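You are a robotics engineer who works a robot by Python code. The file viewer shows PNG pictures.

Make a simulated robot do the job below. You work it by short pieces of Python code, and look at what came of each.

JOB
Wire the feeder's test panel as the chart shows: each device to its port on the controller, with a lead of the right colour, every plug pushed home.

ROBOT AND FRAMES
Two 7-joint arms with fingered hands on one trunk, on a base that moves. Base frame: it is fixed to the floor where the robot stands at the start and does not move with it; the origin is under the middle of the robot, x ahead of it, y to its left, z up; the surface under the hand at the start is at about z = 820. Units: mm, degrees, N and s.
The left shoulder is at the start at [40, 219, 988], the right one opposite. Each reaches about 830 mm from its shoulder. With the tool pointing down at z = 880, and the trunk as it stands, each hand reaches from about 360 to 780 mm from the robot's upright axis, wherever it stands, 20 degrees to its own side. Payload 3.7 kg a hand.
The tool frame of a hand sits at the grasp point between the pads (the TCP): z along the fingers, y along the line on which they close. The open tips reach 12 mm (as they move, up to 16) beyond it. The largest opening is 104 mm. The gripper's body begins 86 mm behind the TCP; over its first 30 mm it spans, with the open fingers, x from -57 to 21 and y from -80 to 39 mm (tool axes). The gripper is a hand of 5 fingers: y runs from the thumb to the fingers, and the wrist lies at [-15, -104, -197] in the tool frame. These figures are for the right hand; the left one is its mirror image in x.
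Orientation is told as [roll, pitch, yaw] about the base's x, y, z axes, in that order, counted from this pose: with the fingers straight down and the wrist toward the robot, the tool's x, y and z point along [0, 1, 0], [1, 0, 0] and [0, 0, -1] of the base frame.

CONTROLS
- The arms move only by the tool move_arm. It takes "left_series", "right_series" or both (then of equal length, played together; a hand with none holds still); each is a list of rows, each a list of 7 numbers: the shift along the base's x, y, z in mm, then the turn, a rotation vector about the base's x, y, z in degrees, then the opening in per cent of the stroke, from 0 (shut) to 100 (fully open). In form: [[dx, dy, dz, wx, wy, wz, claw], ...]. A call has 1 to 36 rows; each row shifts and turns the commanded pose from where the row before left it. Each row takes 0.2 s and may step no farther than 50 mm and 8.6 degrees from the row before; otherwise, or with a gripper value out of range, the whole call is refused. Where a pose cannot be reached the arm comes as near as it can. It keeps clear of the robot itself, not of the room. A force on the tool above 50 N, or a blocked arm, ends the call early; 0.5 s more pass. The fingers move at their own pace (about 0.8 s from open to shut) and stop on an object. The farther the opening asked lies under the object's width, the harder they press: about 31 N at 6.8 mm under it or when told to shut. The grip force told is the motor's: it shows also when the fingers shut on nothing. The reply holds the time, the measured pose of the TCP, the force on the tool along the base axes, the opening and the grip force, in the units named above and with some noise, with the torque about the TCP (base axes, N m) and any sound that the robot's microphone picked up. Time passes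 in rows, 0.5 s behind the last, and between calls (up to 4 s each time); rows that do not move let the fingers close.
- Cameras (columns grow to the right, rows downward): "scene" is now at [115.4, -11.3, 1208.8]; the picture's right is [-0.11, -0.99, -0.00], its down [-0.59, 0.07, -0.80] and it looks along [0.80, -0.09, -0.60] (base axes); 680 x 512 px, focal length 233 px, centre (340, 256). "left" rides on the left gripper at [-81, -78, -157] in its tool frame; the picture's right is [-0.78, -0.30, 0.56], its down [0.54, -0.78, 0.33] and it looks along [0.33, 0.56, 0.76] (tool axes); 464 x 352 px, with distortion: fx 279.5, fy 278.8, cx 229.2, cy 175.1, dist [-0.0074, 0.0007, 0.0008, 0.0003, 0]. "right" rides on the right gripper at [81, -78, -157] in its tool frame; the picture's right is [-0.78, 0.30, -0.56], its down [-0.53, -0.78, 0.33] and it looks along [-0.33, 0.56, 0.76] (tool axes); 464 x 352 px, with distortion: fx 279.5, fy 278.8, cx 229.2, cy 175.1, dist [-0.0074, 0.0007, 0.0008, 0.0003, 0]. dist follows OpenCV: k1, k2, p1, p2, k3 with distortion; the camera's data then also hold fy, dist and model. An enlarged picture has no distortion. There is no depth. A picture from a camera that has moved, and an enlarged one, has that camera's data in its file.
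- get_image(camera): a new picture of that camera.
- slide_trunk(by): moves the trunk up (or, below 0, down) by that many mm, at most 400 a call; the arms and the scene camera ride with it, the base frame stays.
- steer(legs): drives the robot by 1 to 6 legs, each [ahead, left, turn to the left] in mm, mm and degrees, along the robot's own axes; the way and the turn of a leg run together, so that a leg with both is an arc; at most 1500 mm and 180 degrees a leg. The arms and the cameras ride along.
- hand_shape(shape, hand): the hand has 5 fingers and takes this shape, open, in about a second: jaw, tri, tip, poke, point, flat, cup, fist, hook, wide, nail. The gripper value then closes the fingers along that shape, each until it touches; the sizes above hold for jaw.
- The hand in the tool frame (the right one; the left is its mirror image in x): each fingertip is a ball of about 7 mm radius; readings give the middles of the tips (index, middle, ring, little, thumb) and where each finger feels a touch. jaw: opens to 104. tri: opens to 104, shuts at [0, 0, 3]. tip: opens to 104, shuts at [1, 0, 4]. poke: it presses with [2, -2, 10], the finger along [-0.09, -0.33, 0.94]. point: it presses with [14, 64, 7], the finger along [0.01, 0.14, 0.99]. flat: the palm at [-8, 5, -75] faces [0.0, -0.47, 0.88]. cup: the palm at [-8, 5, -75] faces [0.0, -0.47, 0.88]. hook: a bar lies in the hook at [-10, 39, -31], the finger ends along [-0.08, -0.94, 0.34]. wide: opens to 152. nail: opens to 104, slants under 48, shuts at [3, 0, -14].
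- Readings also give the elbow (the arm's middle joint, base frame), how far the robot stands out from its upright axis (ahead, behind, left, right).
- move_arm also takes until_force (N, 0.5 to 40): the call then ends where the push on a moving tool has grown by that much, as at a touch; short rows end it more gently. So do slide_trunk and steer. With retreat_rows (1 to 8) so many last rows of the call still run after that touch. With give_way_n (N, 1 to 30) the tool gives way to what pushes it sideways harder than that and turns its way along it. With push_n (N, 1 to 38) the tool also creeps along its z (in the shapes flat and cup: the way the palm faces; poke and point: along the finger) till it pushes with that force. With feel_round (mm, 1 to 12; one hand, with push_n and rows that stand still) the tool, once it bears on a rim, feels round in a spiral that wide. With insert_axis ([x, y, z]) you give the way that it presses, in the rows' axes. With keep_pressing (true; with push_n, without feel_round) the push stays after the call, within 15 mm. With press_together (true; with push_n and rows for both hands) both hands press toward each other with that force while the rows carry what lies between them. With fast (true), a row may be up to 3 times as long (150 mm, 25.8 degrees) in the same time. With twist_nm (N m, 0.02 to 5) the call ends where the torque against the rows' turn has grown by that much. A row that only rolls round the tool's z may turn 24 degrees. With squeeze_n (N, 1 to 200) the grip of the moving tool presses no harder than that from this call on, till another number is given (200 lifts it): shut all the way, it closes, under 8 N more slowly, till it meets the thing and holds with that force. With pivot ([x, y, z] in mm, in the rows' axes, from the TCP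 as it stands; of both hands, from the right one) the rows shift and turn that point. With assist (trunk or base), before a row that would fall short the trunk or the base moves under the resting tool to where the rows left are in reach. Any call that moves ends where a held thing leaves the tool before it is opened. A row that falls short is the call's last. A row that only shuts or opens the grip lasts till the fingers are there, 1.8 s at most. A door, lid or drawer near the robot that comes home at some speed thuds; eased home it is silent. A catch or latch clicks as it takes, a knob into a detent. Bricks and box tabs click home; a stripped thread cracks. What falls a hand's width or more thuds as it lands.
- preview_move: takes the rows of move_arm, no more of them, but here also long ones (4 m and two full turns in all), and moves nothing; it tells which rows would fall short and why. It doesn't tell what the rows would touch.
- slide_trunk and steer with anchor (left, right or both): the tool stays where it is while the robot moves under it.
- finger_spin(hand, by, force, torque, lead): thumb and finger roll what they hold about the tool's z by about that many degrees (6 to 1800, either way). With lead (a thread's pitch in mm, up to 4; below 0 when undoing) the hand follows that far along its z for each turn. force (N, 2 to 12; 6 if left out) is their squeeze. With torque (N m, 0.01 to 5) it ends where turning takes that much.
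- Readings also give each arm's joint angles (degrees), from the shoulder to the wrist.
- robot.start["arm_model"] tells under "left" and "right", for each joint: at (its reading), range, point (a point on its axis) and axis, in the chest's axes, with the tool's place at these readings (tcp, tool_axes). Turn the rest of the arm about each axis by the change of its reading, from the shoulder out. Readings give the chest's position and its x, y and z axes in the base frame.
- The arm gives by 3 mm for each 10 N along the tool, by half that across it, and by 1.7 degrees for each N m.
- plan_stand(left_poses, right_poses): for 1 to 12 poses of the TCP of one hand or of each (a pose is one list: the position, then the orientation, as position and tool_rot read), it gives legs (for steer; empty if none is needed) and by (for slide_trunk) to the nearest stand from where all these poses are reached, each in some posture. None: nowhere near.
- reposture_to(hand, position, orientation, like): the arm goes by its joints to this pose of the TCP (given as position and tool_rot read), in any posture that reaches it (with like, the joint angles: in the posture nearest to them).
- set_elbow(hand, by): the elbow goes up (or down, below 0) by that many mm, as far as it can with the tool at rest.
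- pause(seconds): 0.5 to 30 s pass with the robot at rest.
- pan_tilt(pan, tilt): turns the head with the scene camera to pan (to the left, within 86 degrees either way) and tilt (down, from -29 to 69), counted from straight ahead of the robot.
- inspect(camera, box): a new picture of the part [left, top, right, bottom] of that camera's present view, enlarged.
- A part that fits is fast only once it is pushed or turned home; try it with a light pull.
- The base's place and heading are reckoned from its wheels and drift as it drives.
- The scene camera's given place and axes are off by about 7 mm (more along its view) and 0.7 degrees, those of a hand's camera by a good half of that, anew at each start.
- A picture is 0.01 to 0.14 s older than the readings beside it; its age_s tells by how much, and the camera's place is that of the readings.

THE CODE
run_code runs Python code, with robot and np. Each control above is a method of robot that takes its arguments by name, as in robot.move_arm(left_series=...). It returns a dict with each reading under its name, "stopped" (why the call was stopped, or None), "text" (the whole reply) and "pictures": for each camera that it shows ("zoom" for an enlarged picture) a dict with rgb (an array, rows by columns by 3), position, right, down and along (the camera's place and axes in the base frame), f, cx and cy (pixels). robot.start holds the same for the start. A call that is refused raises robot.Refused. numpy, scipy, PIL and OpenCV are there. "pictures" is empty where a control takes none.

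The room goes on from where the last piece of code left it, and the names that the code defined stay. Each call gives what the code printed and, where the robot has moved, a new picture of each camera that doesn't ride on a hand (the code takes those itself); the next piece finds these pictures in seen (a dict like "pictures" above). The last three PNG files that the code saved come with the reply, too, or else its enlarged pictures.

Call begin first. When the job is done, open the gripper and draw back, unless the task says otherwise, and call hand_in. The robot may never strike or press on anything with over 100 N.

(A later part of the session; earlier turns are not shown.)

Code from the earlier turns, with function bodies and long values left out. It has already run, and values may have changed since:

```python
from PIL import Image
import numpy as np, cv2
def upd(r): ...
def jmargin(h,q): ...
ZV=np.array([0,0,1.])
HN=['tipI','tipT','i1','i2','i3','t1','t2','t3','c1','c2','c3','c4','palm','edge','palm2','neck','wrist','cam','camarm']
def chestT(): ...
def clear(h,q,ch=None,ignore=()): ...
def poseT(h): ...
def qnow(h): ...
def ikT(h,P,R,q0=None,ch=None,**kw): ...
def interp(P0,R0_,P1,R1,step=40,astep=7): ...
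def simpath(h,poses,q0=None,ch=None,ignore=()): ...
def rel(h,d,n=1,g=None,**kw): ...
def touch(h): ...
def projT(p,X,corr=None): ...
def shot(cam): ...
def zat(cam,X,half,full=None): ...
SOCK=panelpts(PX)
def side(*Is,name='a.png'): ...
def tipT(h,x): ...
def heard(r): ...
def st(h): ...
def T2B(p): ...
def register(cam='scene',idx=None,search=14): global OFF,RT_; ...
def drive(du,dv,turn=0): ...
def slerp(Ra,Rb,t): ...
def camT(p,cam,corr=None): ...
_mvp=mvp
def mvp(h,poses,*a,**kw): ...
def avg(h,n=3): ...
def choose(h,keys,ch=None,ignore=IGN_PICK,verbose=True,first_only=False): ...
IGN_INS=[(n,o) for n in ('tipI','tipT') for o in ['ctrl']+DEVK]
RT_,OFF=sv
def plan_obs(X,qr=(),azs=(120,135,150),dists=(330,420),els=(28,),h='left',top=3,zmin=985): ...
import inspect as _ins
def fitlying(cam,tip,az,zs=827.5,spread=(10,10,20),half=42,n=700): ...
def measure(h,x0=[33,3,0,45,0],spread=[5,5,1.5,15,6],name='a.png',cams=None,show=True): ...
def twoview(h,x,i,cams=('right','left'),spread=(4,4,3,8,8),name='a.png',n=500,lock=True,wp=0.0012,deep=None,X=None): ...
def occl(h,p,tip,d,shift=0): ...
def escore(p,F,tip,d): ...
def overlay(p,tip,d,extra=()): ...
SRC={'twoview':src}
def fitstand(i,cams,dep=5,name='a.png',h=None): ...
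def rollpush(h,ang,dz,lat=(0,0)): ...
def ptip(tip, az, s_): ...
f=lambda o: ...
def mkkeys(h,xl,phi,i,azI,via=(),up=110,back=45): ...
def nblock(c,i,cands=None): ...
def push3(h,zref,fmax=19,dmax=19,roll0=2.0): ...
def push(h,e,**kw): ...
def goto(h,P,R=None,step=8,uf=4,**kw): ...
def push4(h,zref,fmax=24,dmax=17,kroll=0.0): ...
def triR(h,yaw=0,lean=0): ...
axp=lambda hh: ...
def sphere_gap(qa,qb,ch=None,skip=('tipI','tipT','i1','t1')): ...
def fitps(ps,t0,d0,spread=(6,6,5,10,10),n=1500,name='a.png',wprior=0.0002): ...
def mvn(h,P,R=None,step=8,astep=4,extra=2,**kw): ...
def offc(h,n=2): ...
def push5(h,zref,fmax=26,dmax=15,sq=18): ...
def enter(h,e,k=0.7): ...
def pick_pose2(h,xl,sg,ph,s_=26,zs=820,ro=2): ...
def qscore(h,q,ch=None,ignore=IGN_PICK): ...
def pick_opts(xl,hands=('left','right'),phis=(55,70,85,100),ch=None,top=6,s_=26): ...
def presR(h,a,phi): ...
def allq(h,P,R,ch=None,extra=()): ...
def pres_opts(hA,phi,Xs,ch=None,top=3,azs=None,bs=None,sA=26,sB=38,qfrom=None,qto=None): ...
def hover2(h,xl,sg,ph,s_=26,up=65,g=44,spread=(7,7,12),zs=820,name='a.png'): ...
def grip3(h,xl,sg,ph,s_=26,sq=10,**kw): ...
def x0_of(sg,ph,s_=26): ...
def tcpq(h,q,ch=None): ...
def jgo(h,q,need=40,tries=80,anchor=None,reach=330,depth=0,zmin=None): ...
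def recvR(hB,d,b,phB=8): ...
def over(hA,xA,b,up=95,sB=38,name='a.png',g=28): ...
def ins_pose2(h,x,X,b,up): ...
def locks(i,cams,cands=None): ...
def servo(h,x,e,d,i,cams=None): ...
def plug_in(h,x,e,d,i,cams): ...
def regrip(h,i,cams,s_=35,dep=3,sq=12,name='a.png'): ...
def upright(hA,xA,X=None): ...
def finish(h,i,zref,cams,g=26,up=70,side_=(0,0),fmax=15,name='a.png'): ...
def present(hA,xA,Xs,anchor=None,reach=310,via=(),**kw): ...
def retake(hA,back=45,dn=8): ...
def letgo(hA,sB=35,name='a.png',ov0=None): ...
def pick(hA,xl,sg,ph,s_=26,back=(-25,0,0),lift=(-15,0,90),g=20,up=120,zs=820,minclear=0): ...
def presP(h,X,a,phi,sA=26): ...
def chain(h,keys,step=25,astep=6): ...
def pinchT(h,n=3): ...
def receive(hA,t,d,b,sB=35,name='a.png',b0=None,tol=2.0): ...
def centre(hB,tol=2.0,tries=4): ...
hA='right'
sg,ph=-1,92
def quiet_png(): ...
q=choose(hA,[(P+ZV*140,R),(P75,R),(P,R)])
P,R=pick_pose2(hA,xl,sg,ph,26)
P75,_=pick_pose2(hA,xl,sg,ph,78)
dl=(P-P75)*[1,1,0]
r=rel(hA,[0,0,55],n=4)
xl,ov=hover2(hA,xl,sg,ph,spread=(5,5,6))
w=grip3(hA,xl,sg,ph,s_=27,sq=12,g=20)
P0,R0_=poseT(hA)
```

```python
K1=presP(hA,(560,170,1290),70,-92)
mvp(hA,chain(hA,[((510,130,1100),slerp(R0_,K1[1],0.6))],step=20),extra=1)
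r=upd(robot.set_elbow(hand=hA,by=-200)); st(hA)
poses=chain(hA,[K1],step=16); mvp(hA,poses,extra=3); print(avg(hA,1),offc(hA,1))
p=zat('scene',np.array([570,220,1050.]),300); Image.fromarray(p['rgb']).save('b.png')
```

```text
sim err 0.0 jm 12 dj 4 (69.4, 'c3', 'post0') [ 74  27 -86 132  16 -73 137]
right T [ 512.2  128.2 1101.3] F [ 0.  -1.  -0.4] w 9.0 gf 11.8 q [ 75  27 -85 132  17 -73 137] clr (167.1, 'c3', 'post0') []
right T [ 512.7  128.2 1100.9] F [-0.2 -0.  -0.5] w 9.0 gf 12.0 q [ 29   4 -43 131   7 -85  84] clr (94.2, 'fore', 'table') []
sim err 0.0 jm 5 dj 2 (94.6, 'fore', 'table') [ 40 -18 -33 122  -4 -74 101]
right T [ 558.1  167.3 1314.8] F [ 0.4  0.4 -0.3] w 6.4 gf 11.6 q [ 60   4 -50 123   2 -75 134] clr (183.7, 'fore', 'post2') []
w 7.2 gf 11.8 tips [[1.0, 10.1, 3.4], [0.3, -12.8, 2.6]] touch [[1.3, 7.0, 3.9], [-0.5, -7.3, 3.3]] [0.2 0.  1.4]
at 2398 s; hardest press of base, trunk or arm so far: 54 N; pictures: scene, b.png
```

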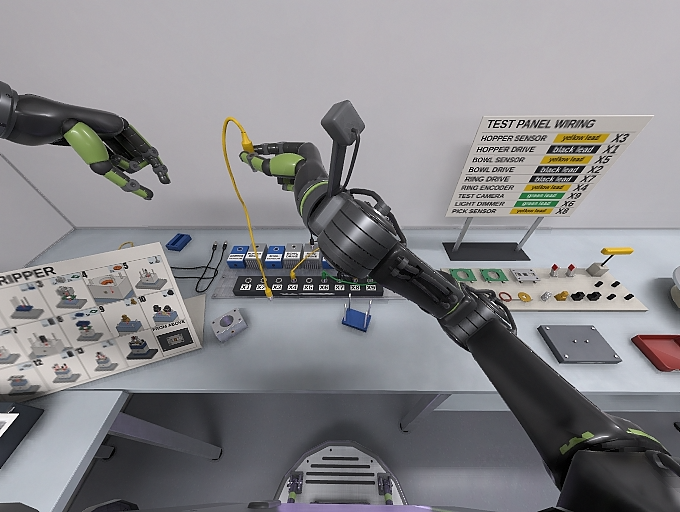

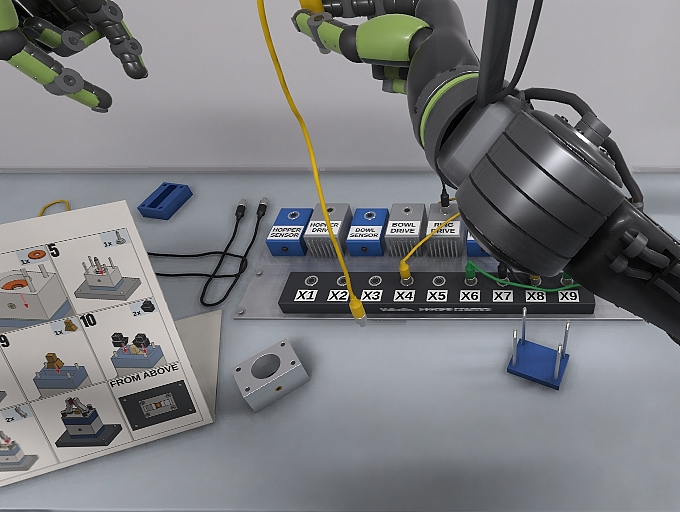

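```python
jgo('left',[120,90,-85,95,105,-75,35]) if False else None
drive(143,15); register(); print(avg(hA,1),offc(hA,1))
keys=[presP('right',X_,a_,-92) for X_,a_ in (((800,210,1290),74),((885,255,1275),78))]
poses=chain('right',keys,step=14); s_=simpath('right',poses); print(s_,sphere_gap(qnow('left'),s_['q']))
mvp('right',poses,extra=6); print(avg('right',1),offc('right',1))
p=zat('scene',np.array([900,270,1020.]),290); Image.fromarray(p['rgb']).save('b.png')
```

```text
clear [(214.8, 'tipT', 'sign'), (140.7, 'fore', 'post3')]
None [] chest [ 242.2   51.6 1235.6]
register n 8 shift [-1.7 -0.3] rot 0.06 res 0.15
w 7.1 gf 11.9 tips [[2.5, 11.8, 4.0], [0.9, -12.2, 3.4]] touch [[2.5, 7.5, 3.4], [1.2, -7.4, 3.4]] [-1.   0.  -0.4]
{'err': np.float64(0.0), 'jm': 20, 'dj': 5, 'clear': (81.0, 'i2', 'wall'), 'q': array([ 73.,  -3., -52.,  68.,  22., -30., 123.])} (163, 'i2', 't1')
sim err 0.0 jm 20 dj 5 (81.0, 'i2', 'wall') [ 73  -3 -52  68  22 -30 123]
right T [ 885.1  251.5 1303.9] F [-0.1 -0.2 -0.5] w 6.8 gf 12.4 q [ 76  -1 -57  69  20 -29 130] clr (83.2, 'i2', 'wall') []
w 6.8 gf 12.2 tips [[1.5, 11.6, 3.7], [0.3, -11.5, 2.9]] touch [[1.1, 8.3, 4.4], [-0.2, -6.0, 3.5]] [-0.7  0.   0.5]
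at 2421 s; hardest press of base, trunk or arm so far: 54 N; pictures: scene, b.png
```

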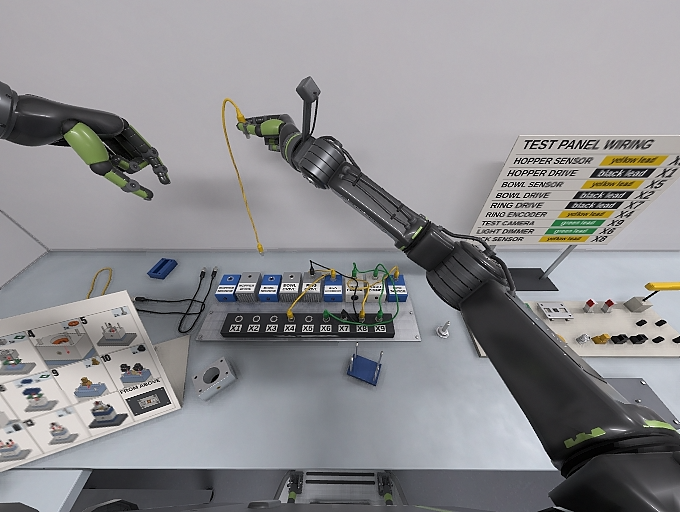

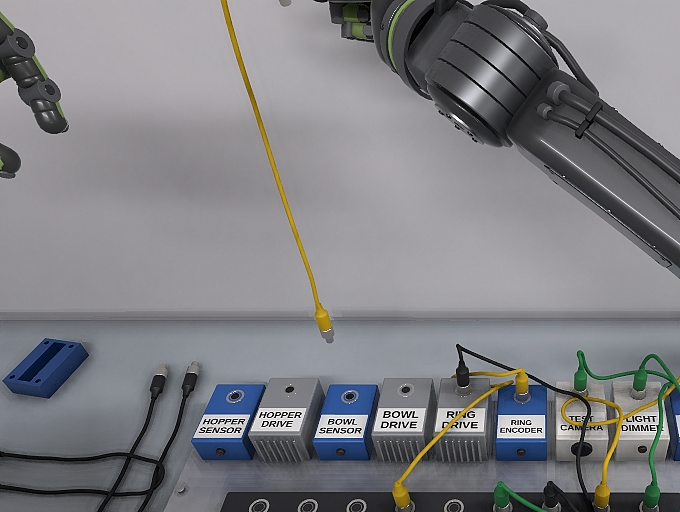

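```python
P0,R0_=poseT('right')
mvn('right',P0+[5,10,-45],R0_,step=10,extra=5)
p=zat('scene',np.array([910,300,860.]),90); Image.fromarray(p['rgb']).save('b.png')
o_,A_=camT(p,'scene'); print(o_, A_ if np.ndim(A_)<3 else None)
print([k for k in p.keys()])
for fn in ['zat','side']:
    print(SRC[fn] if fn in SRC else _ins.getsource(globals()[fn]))
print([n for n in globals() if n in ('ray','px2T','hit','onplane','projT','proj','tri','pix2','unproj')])
```

```text
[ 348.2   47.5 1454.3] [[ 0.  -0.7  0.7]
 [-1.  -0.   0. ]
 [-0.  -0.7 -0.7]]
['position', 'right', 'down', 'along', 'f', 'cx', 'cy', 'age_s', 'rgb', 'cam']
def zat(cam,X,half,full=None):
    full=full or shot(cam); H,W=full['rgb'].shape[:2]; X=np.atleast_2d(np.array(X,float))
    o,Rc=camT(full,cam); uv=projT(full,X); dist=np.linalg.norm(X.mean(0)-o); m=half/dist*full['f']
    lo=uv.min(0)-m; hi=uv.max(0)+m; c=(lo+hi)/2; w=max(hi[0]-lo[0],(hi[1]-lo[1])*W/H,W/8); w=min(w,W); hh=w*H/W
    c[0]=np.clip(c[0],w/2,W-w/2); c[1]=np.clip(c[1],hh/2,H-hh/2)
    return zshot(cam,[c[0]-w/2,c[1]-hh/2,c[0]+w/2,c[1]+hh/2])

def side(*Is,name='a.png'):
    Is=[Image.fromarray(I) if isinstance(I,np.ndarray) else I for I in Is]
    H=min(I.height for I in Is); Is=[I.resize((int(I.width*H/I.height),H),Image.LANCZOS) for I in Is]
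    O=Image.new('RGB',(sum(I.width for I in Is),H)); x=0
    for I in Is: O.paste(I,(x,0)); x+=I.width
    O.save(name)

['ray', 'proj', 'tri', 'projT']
at 2428 s; hardest press of base, trunk or arm so far: 54 N; pictures: scene, b.png
```

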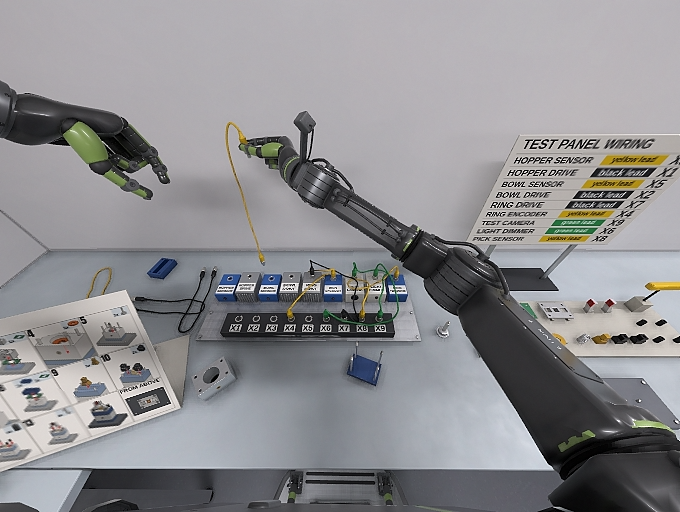

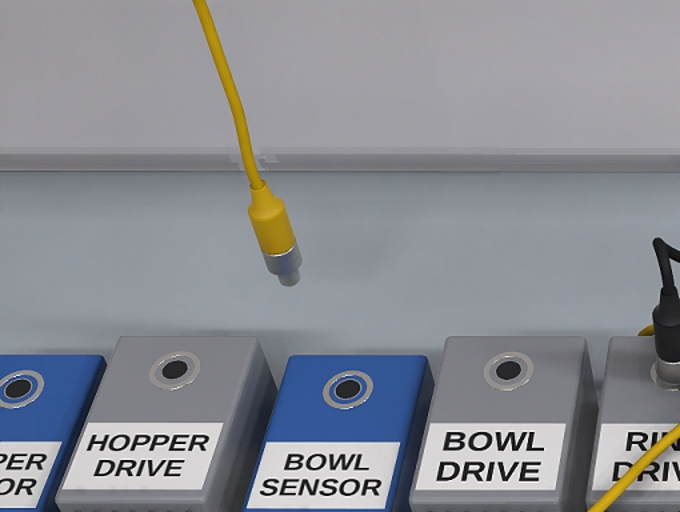

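```python
def rayT(p,uv):
    o,A=camT(p,p['cam']); v=A@np.array([(uv[0]-p['cx'])/p['f'],(uv[1]-p['cy'])/p['f'],1.]); return o,v/np.linalg.norm(v)
def atz(p,uv,z=822.):
    o,v=rayT(p,uv); return o+v*(z-o[2])/v[2]
o_,v_=rayT(p,(290,283)); print([o_+v_*(u_-o_[0])/v_[0] for u_ in (870,890,910)])
full=shot('left'); print(projT(full,np.array([[890,305,870.]])),full['rgb'].shape)
pl=zat('left',np.array([890,305,880.]),120); side(pl['rgb'],full['rgb'],name='a.png')
```

```text
[array([870. , 305. , 887.8]), array([890. , 314.8, 866.1]), array([910. , 324.7, 844.4])]
[[252.5 219.7]] (352, 464, 3)
at 2428 s; hardest press of base, trunk or arm so far: 54 N; pictures: a.png
```

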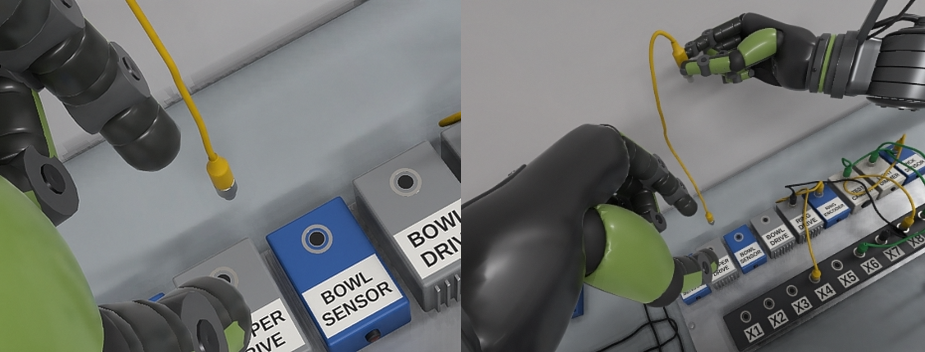

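```python
def triT(*obs):
    A=np.zeros((3,3)); B=np.zeros(3)
    for p_,uv in obs:
        o,v=rayT(p_,uv); M=np.eye(3)-np.outer(v,v); A+=M; B+=M@o
    return np.linalg.solve(A,B)
Xt=triT((p,(290,283)),(pl,(231*pl['rgb'].shape[0]/352,197*pl['rgb'].shape[0]/352))); print(Xt)
P0,R0_=poseT('right'); du=float(np.clip(918-Xt[0],-10,30)); dz=822-Xt[2]
mvn('right',P0+[du,15,0],R0_,step=6,extra=6); mvn('right',P0+[du,15,dz-4],R0_,step=8,extra=2)
P2,R2=presP('right',(880+du,170,1140),75,-92)
mvp('right',chain('right',[(P0+[du,-15,dz-25],R0_),(P2,R2)],step=12),extra=2); print(avg('right',1),offc('right',1))
p=zat('scene',np.array([900,270,930.]),190); Image.fromarray(p['rgb']).save('b.png')
```

```text
[879.6 311.1 875.6]
sim err 0.2 jm 18 dj 3 (45.7, 'i2', 'wall') [ 63  12 -63  72  -2 -16 150]
right T [ 909.8  168.9 1165.8] F [-0.1 -0.  -0.4] w 7.8 gf 12.0 q [ 63  11 -63  73   1 -16 147] clr (60.6, 'i2', 'wall') []
w 7.8 gf 12.4 tips [[1.5, 11.6, 3.7], [0.3, -11.5, 2.9]] touch [[1.4, 8.2, 4.3], [0.0, -6.0, 2.3]] [0.5 0.  0.8]
at 2439 s; hardest press of base, trunk or arm so far: 54 N; pictures: scene, b.png
```

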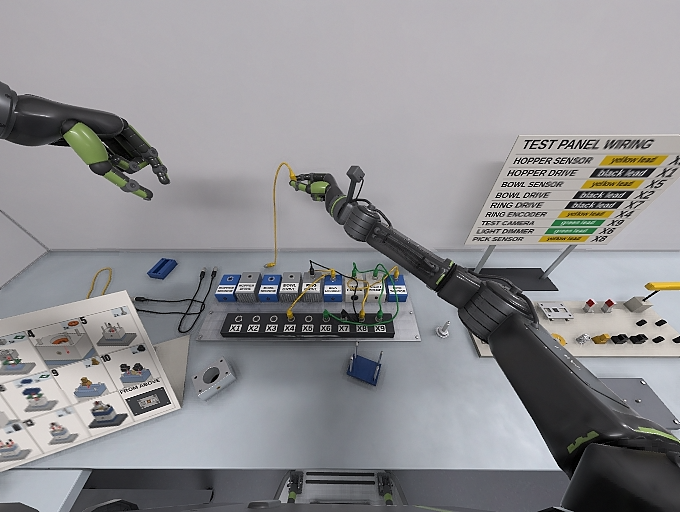

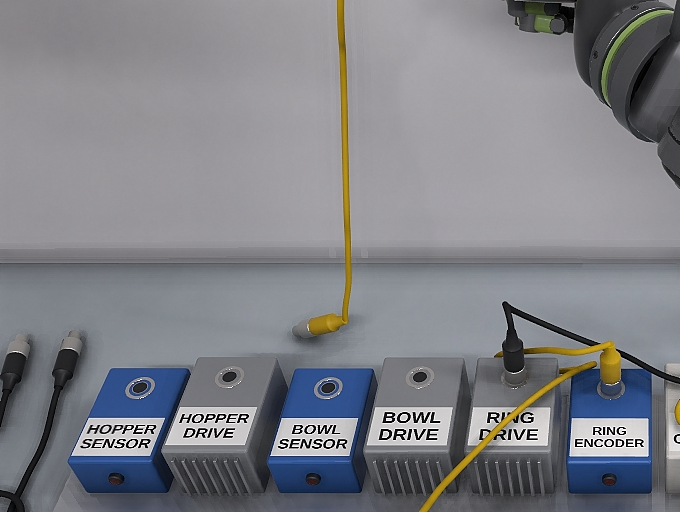

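```python
P2,R2=presP('right',(880,130,1035),72,-95)
poses=chain('right',[(P2,R2)],step=15); mvp('right',poses,extra=2)
xA,ov=measure(hA,x0=[27,-3.4,0,-110,0],spread=[4,3,1.5,20,8],cams=[hA,'scene','left']); t,d=tipT(hA,xA); print(t,d,offc(hA,1))
p=zat('scene',np.array([900,230,930.]),170); Image.fromarray(p['rgb']).save('b.png')
```

```text
sim err 0.0 jm 25 dj 3 (62.2, 'fore', 'post3') [ 39   9 -46  75 -18  -7 144]
right T [ 877.3  124.7 1060.6] F [ 0.1  0.7 -0.7] w 7.7 gf 11.5 q [ 39  10 -46  76 -15  -7 141] clr (64.3, 'fore', 'post3') []
inhand [  25.5   -4.5    0.8 -100.1    2.4] 2.0 w 7.7 gf 11.5
[ 879.7  126.2 1034.8] [ 0.  -0.1 -1. ] [-0.1  0.   0.4]
at 2442 s; hardest press of base, trunk or arm so far: 54 N; pictures: scene, a.png, b.png
```

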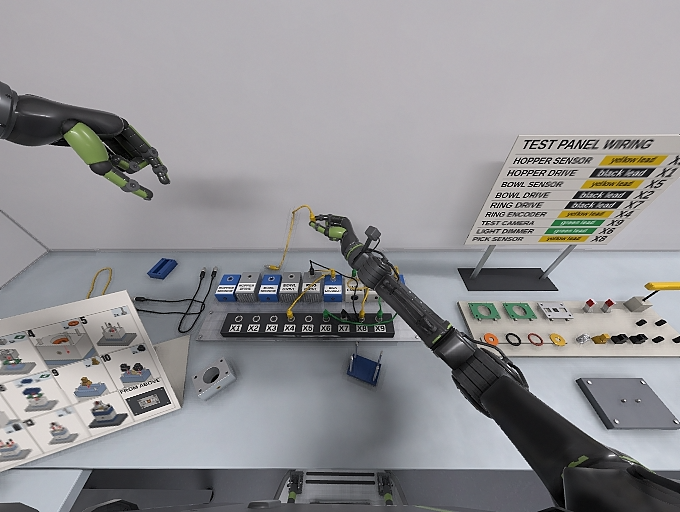

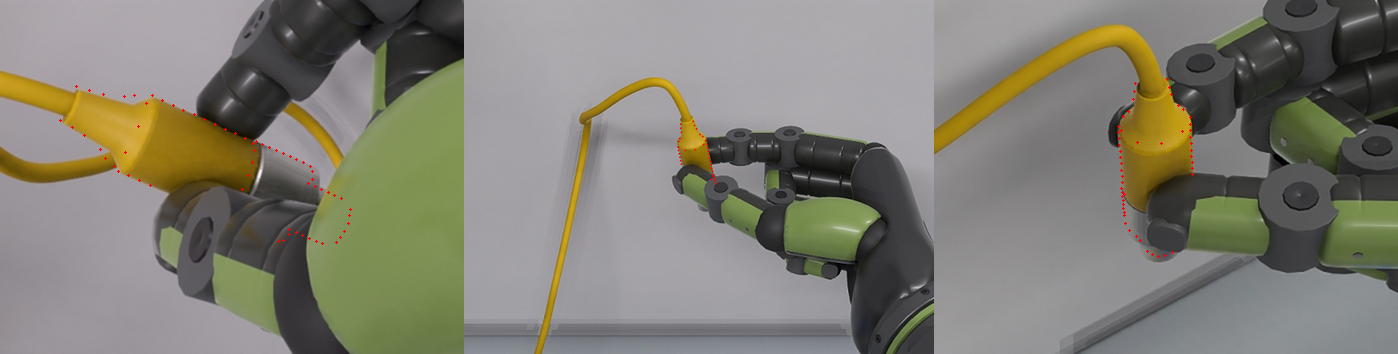

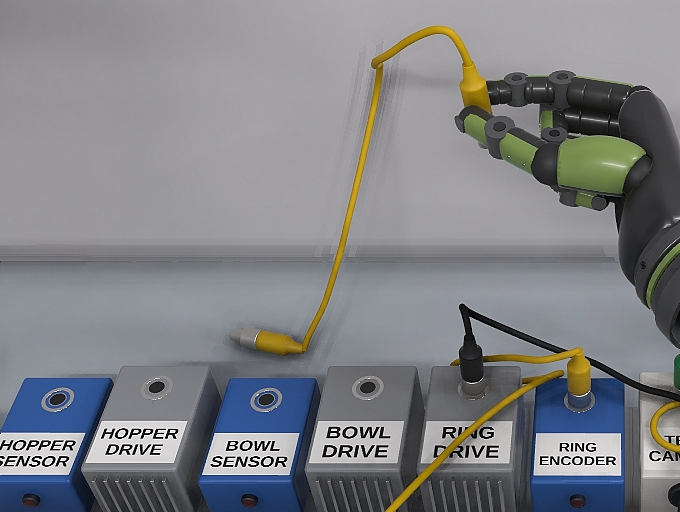

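```python
b=-88
tA,dA=over(hA,xA,b,sB=35,up=105,name='b.png'); print(tA,dA,offc(hA,1))
x=receive(hA,tA,dA,b,sB=34); h='left'; print(offc(h,1))
```

```text
left T [ 877.3  130.7 1226.6] F [-0.3 -0.2  0.2] w 26.1 gf 0.0 q [101   9 -59  25 102 -91 -68] clr (80.4, 'c3', 'wall') []
plug [ 880.1  126.5 1035.4] [  -2.   -6. -100.] sc 0.84
[ 880.1  126.5 1035.4] [-0.  -0.1 -1. ] [ 2.   0.  -0.2]
  axis shift [-2.3 -0.7  0.1] sA 26.1
plug [ 882.6  127.5 1033.9] [   8.   -2. -100.] sc 0.65
  corr [-0.8 -0.5  0.1] kin [-1.4  0.3 -0.1] cam [ 0.5 -0.1  1.6]
  try 0 off [2.2 0.  1.7] w 11.2 gf 3.4 tips [[-1.1, 10.1, 4.0], [-0.3, -16.8, 3.1]] touch [[-0.1, 6.0, 3.5], [0.4, -9.2, 2.7]]
   held [0.9 0.  0.1] w 10.5 gf 9.3 tips [[-1.1, 10.1, 4.0], [0.5, -15.3, 3.2]] touch [[0.3, 6.3, 4.8], [0.1, -8.8, 2.9]]
  alone w 8.5 gf 9.4 tips [[-1.1, 10.1, 4.0], [-0.2, -13.6, 2.8]] touch [[0.0, 7.2, 4.1], [0.8, -9.0, 3.0]]
inhand [32.7  1.8 -1.6  6.  -0.8] 0.91 w 8.5 gf 9.4
[ 1.4  0.  -0.5]
at 2472 s; hardest press of base, trunk or arm so far: 54 N; pictures: scene, b.png, a.png
```

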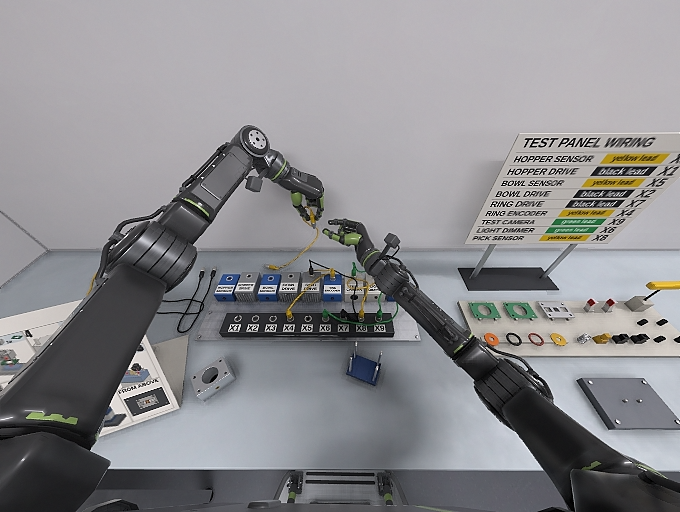

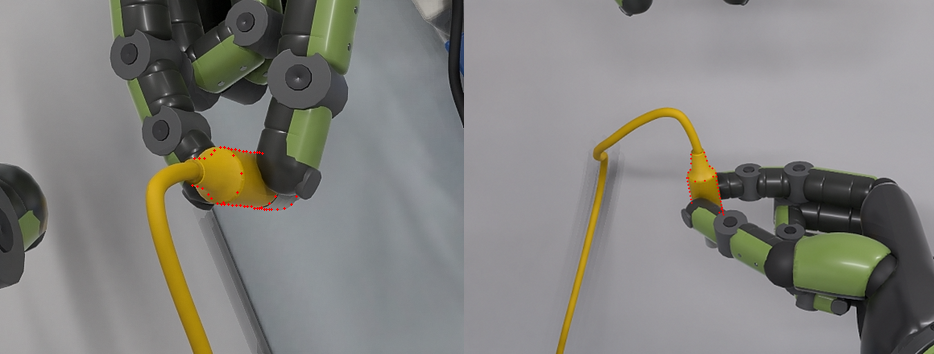

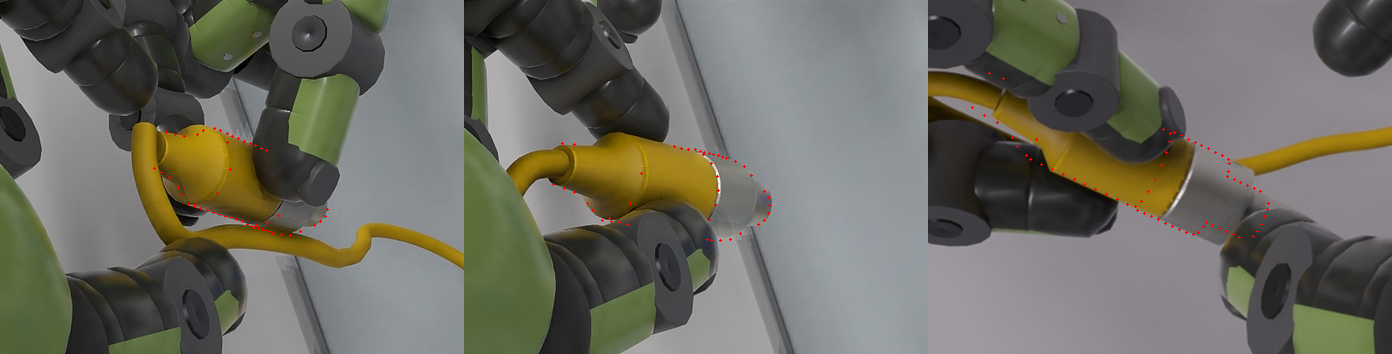

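```python
i=11; cams=('left','right','scene')
Pi,Ri=ins_pose2(h,x,SOCK[i],-70,14); qi,e_=ikT(h,Pi,Ri,qnow(h)); print(Pi,np.round(qi).astype(int),e_,jmargin(h,qi),clear(h,qi,ignore=IGN_INS))
Pr,Rr=poseT('right'); rel('right',-Rr[:,2]*50,n=3)
ob=plan_obs(SOCK[i],[qi,qnow(h)],azs=(-110,-122,-135),dists=(380,450),els=(30,38),h='right',top=3)
jgo('right',ob[0][8],zmin=min(995,ob[0][6][2]-10)); print(offc(h,1))
SHIFT={}; locks(i,('right','scene'))
mvn(h,Pi+[15,0,60],Ri,step=20,astep=6,extra=0); mvn(h,Pi,Ri,step=12); locks(i,('left',))
x,e,d,o=twoview(h,x,i,cams=cams); print(offc(h,1),avg(h,1))
```

```text
[830.3 275.  913. ] [ 58  39 -54  66  90 -65 -59] 0.011784204719986839 49.83788607748248 (-14.0, 'fore', 'sign')
197 (-135, 450, 38, -30, 8) [ 705.7   96.1 1012.4] [  99   32 -117  111   27  -17   83] ((89.6, 'tipT', 'plug5'), 122) 10
197 (-122, 450, 30, -30, 25) [ 779.8   32.2 1012. ] [  79   44 -100  101  -17   -3   99] ((85.9, 'tipT', 'plug15'), 98) 5
196 (-135, 450, 38, -30, 8) [ 705.7   96.1 1012.4] [ 56  32 -63 111  54 -47  24] ((89.6, 'tipT', 'plug5'), 122) 10
via [ 28  30 -38 101  22 -11  88] [ 40.  -22.7]
right T [ 705.3   97.6 1013.4] F [0.1 0.1 0.3] w 23.2 gf 0.0 q [ 101   32 -118  111   28  -17   84] clr (90.6, 'tipT', 'plug5') []
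[ 2.9  0.  -1.4]
  lock right 0.59 [-0.9  0.9 -0. ]
  lock scene 0.61 [ 0.1 -0.1  0. ]
Traceback (most recent call last):
  File "code371", line 7, in <module>
    mvn(h,Pi+[15,0,60],Ri,step=20,astep=6,extra=0); mvn(h,Pi,Ri,step=12); locks(i,('left',))
                                                    ~~~^^^^^^^^^^^^^^^^^
  File "code227", line 5, in mvn
    return _mvp(h,poses,extra=extra,quiet=True,force=True,**kw)
  File "code48", line 19, in mvp
    if sim['clear'][0]<minclear or (not force and (sim['err']>2 or sim['jm']<2 or sim['dj']>50)): raise RuntimeError('not run: '+ss)
                                                                                                  ^^^^^^^^^^^^^^^^^^^^^^^^^^^^^^^^^^
RuntimeError: not run: sim err 0.1 jm 44 dj 1 (-14.4, 'fore', 'sign') [ 58  38 -54  66  89 -66 -58]
at 2482 s; hardest press of base, trunk or arm so far: 54 N; pictures: scene, 4242_zoom.png, 4244_zoom.png
```

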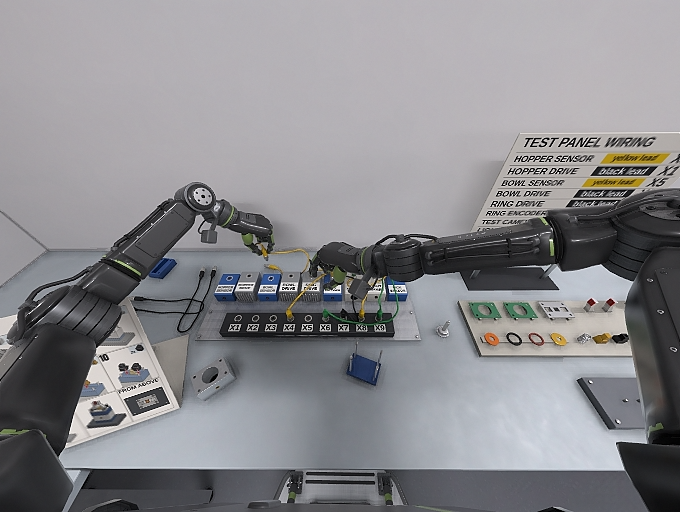

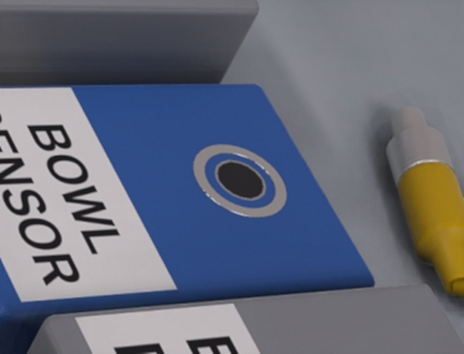

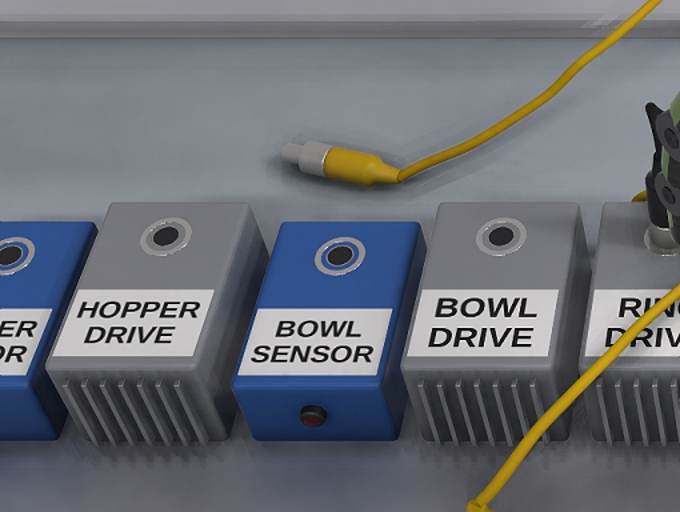

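```python
st('left'); r=upd(robot.set_elbow(hand='left',by=150)); st('left')
qi,e_=ikT(h,Pi,Ri,qnow(h)); print(np.round(qi),clear(h,qi,ignore=IGN_INS),clear(h,qi,ignore=HN))
if clear(h,qi,ignore=HN)[0]>50:
    mvn(h,Pi,Ri,step=12); st('left'); locks(i,('left',))
    x,e,d,o=twoview(h,x,i,cams=cams); print(offc(h,1),avg(h,1))
```

```text
left T [843.7 275.6 975.2] F [-0.5 -0.8 -0.1] w 8.5 gf 10.1 q [ 65  38 -53  65  90 -72 -56] clr (6.4, 'fore', 'sign') []
left T [843.9 275.5 974. ] F [-0.1  0.9  0.1] w 8.4 gf 9.8 q [ 103   37 -129   65  152  -44  -75] clr (90.8, 'tipI', 'dev3') []
[  95.   37. -128.   65.  152.  -37.  -80.] (45.7, 'i1', 'dev3') (61.9, 'fore', 'sign')
left T [830.8 275.5 912.7] F [-0.9  0.6  0.9] w 8.4 gf 9.5 q [  92   40 -121   66  144  -40  -75] clr (33.3, 'tipI', 'dev3') []
  lock left 0.41 [-1.7  0.4 -1.1]
[('left', 0.4, [-1.7, 0.4, -1.1]), ('right', 0.53, [0.1, 1.0, 1.1]), ('scene', 0.48, [-0.0, 0.0, -0.0])] 
  tip-sock [-0.2 -1.  10. ] tilt [-0.1 -0.8] sc 0.74 x [35.4  2.4  0.   6.1 -0.4]
[2.3 0.  0.6] w 8.4 gf 10.2 tips [[-1.1, 10.1, 4.0], [-0.2, -13.6, 2.8]] touch [[0.1, 5.7, 4.0], [-0.1, -8.7, 2.9]]
at 2487 s; hardest press of base, trunk or arm so far: 54 N; pictures: scene, a.png
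```

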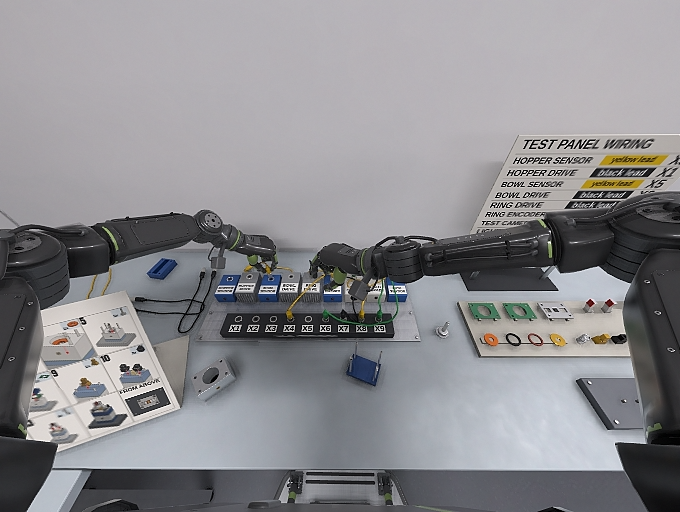

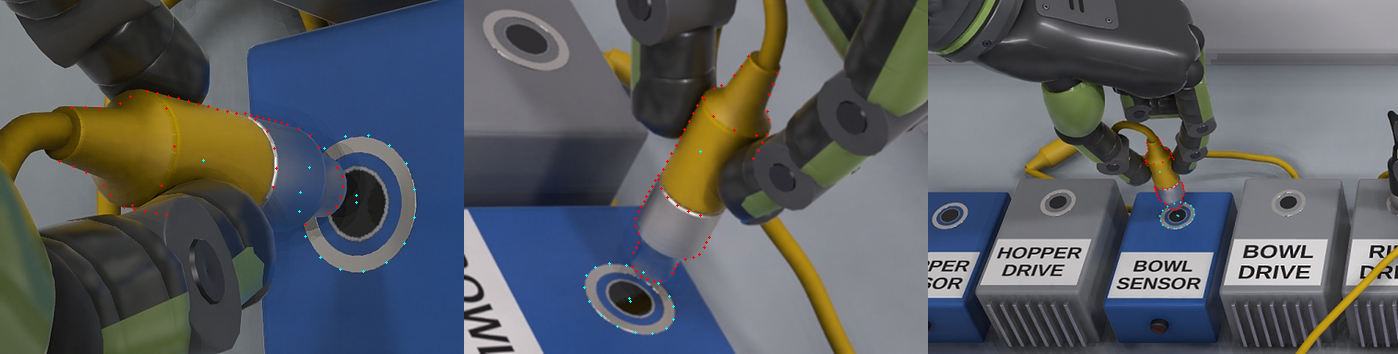

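```python
SRC['mvn']='''def mvn(h,P,R=None,step=8,astep=4,extra=2,armclear=35,**kw):
    Pc,Rc=poseT(h); R=Rc if R is None else R; poses=interp(Pc,Rc,np.array(P,float),R,step,astep)
    q=simpath(h,poses)['q']; g_=sphere_gap(*((q,qnow('right')) if h=='left' else (qnow('left'),q)))
    if g_[0]<6: raise RuntimeError('hands too near %s'%(g_,))
    c1=clear(h,q,ignore=HN); c0=clear(h,qnow(h),ignore=HN)
    if c1[0]<armclear and c1[0]<c0[0]-2: raise RuntimeError('arm too near %s'%(c1,))
    return _mvp(h,poses,extra=extra,quiet=True,force=True,**kw)
'''
exec(SRC['mvn'])
snap,x,zref=plug_in(h,x,e,d,i,cams); st('left')
if snap: print(finish(h,i,zref,cams,up=90))
```

```text
[('left', 0.35, [-1.6, -0.8, -0.8]), ('right', 0.45, [0.3, 1.0, 1.2]), ('scene', 0.34, [-0.2, 0.1, -0.1])] 
  tip-sock [ 0.2 -1.1  3.2] tilt [-0.2 -0.2] sc 0.73 x [35.8  2.4 -2.7  6.3 -0.7]
[('left', 0.36, [-1.5, -1.7, -0.5]), ('right', 0.45, [0.3, 0.9, 1.1]), ('scene', 0.36, [-0.1, 0.0, -0.0])] 
  tip-sock [ 0.7 -0.3  2.8] tilt [-0.1 -0.1] sc 0.73 x [36.6  2.7 -1.6  6.2 -0.7]
  enter depth 2.8 [] w 8.3 [ 0.4 -0.4  0.5]
  push 3.1 F [ 0.6 -0.7  2.7] [] w 7.1 12.8 x -0.5 -0.5 tx [0.5, 1.0] 
  push 3.7 F [-0.1 -0.3  4.8] [] w 7.1 12.6 x -0.5 0.6 tx [-0.6, 1.2] 
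  push 5.0 F [-0.3 -0.2  3.6] [] w 7.1 12.9 x -0.5 0.6 tx [-0.2, 0.2] 
  push 5.5 F [ 0.3 -0.8  5.2] [] w 7.1 13.2 x -0.5 0.6 tx [-0.5, 1.3] 
  push 6.0 F [-0.5 -1.2  7. ] [] w 7.0 12.2 x -0.5 1.1 tx [-0.4, 1.0] 
  push 7.0 F [0.1 0.4 9.9] [] w 7.0 13.2 x -0.5 1.1 tx [-0.8, 1.5] 
  push 7.5 F [-0.1 -0.2 10.5] [] w 7.0 13.1 x -0.5 1.1 tx [0.2, 1.1] 
  push 9.5 F [-1.   0.1 11.7] [] w 7.1 13.3 x -0.5 1.1 tx [0.4, 1.0] 
  push 11.7 F [-1.7  0.3 10.3] ['heard: snap'] w 7.3 12.9 x -0.5 1.1 tx [-0.4, 1.2] 
left T [831.5 275.3 891.7] F [-1.7  0.3 10.3] w 7.3 gf 12.9 q [  90   40 -116   66  137  -40  -72] clr (15.4, 'tipI', 'dev3') ['heard: snap']
  seat 16.9 [-5.3 -1.1 13.3] []
  sounds [] [] []
standing [-0.3 -1.   6.6 -1.5  2.4] 0.79
[-0.3 -1.   6.6 -1.5  2.4]
at 2512 s; hardest press of base, trunk or arm so far: 54 N; pictures: scene, b.png, a.png
```

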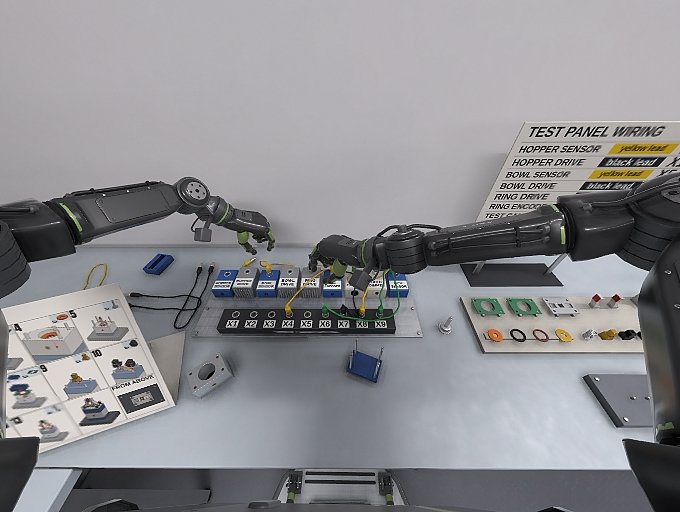

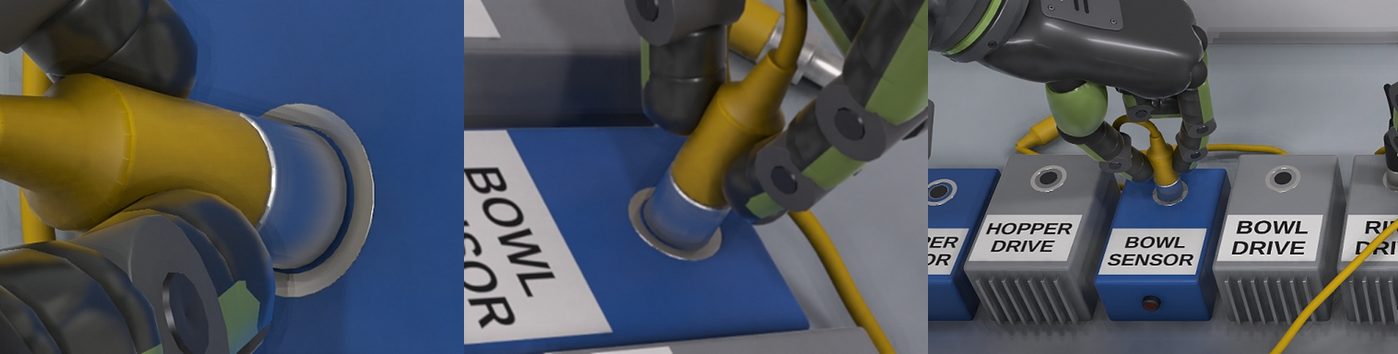

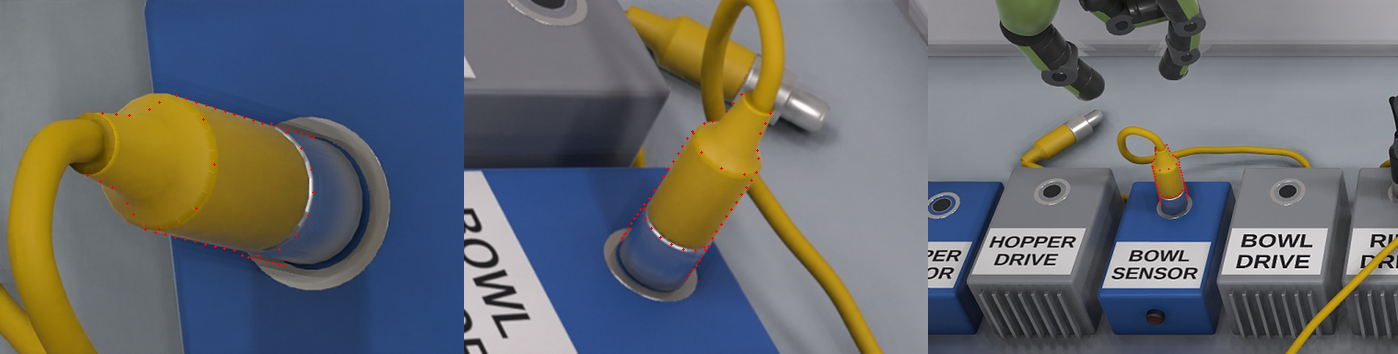

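```python
print(chestT()[0]); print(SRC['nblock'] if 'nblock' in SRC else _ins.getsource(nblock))
old=dict(SHIFT); SHIFT={}
for c in cams: nblock(c,i,[12,10,9])
y,_=fitstand(i,cams,dep=10,name='a.png')
side(*[zat(c,SOCK[i]+ZV*6,16)['rgb'] for c in cams],name='b.png')
```

```text
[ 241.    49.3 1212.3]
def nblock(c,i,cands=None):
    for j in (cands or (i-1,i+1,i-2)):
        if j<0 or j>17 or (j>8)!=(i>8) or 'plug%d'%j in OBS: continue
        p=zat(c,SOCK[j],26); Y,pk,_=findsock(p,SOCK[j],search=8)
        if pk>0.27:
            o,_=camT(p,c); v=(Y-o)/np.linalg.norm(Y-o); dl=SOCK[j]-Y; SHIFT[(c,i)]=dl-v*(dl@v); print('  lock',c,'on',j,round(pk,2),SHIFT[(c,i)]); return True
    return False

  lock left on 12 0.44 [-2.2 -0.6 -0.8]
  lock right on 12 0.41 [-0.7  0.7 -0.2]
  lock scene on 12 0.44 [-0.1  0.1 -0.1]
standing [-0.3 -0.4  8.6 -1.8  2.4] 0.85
at 2512 s; hardest press of base, trunk or arm so far: 54 N; pictures: a.png, b.png
```

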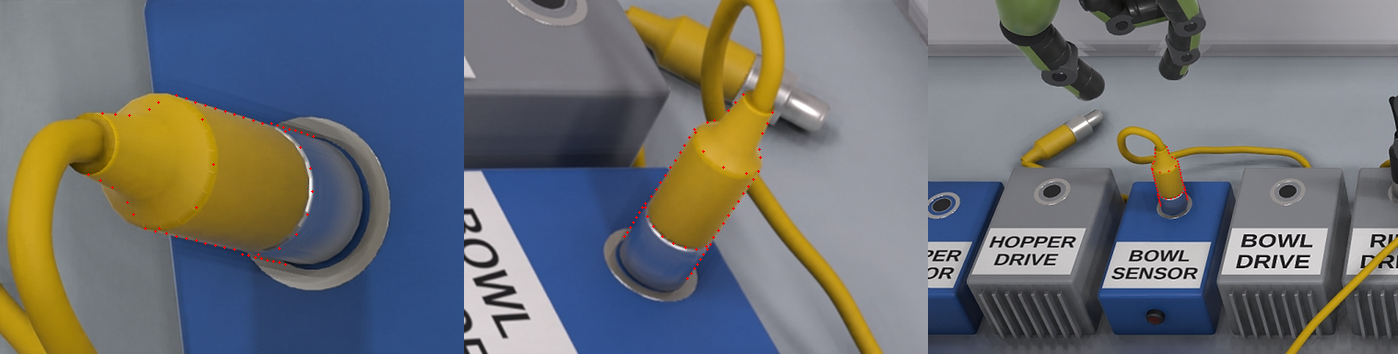

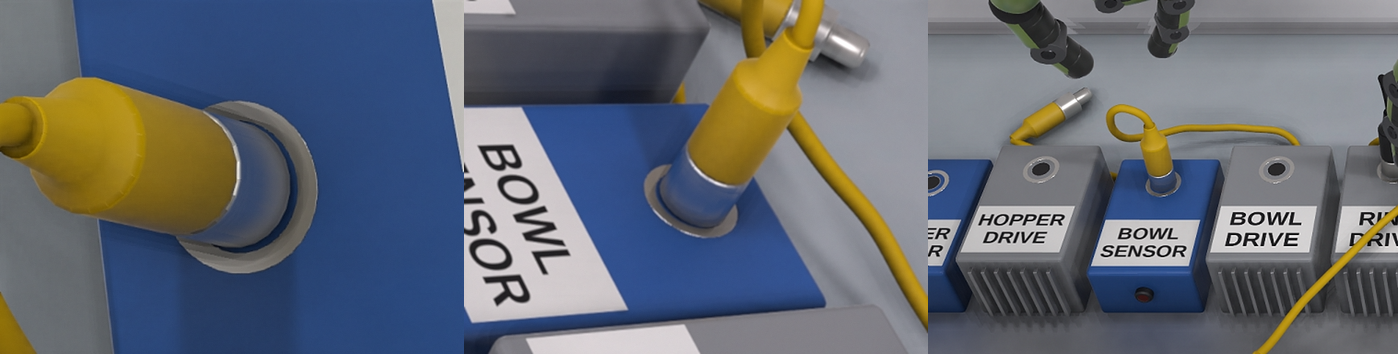

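```python
def reseat(h,i,cams,xy=None,s_=45,fmax=17,up=70,cands=None):
    P,R=poseT(h); C=np.array([0.5 if h=='right' else -0.5,0,3.4]); Pn=SOCK[i]+ZV*(s_-9.5)-R@C-SHIFT.get((h,i),np.zeros(3))*[1,1,0]*0.5
    if xy is not None: Pn[:2]=xy
    mvn(h,Pn+ZV*35,R,step=12,g=26); goto(h,Pn,uf=4,step=6)
    r=rel(h,[0,0,0],g=0,n=5,squeeze_n=4); oc=offc(h); print('  off',oc,avg(h,1))
    if oc is None or abs(oc[0])>5: rel(h,[0,0,0],g=26); return
    rel(h,[0,0,0],g=0,n=2,squeeze_n=12); z0=poseT(h)[0][2]; Fl=np.zeros(2)
    for k in range(12):
        r=rollpush(h,0,1.5,np.clip(Fl*0.3,-0.5,0.5)*(np.abs(Fl)>0.7)); F=RT_.T@np.array(r[h+'_wrist_force']); Fl=0.5*Fl+0.5*F[:2]; print('  press %.1f'%(z0-poseT(h)[0][2]),F,heard(r),r[h+'_grip_width'])
        if F[2]>fmax or r['stopped']: break
    r=rel(h,[0,0,float(np.clip((F[2]-5)/2.6,0,4))],n=2); rel(h,[0,0,0],g=26); rel(h,[0,0,up],n=6)
    for c in cams: nblock(c,i,cands)
    y=fitstand(i,cams,dep=10,name=None)[0]; side(*[zat(c,SOCK[i]+ZV*6,16)['rgb'] for c in cams],name='b.png'); return y
y=reseat('left',i,cams,xy=(831.2,275.3),cands=[12,10,9]); st('left')
```

```text
off [4.5 0.  0.8] w 7.1 gf 4.2 tips [[-1.2, 9.3, 5.7], [0.0, -13.7, 3.0]] touch [[1.0, 5.8, 5.5], [2.6, -9.2, 5.2]]
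  press 0.2 [-0.6  0.4  3.1] [] 5.6
  press 1.0 [-1.1 -0.6  3.6] [] 5.6
  press 1.8 [-0.5  0.9  5.5] [] 5.7
  press 2.2 [-1.7  0.6  8.1] [] 5.8
  press 1.9 [-1.7  0.6  9.3] [] 5.8
  press 2.2 [-1.  -0.2  9.5] [] 5.9
  press 2.7 [-1.4  0.6  9.9] [] 5.9
  press 5.0 [-2.   1.8 10. ] [] 6.3
  press 6.7 [-3.4 -0.9  9.4] [] 5.6
  press 14.1 [-5.8 -1.4  3.1] [] 0.1
  press 15.8 [-4.9 -0.1  1.5] [] 0.1
  press 16.3 [-3.1 -0.3  2.5] [] 0.1
  lock left on 12 0.43 [0.6 0.2 0.2]
  lock right on 12 0.42 [-0.8  1.  -0. ]
  lock scene on 12 0.43 [-0.   0.2  0. ]
standing [-0.1 -0.3  8.6 -2.6 -0.6] 0.82
left T [828.7 275.2 960.2] F [ 0.5 -0.  -0.2] w 28.8 gf 0.0 q [  97   43 -116   71  134  -44  -65] clr (35.8, 'tipT', 'plug11') []
at 2536 s; hardest press of base, trunk or arm so far: 54 N; pictures: scene, b.png
```

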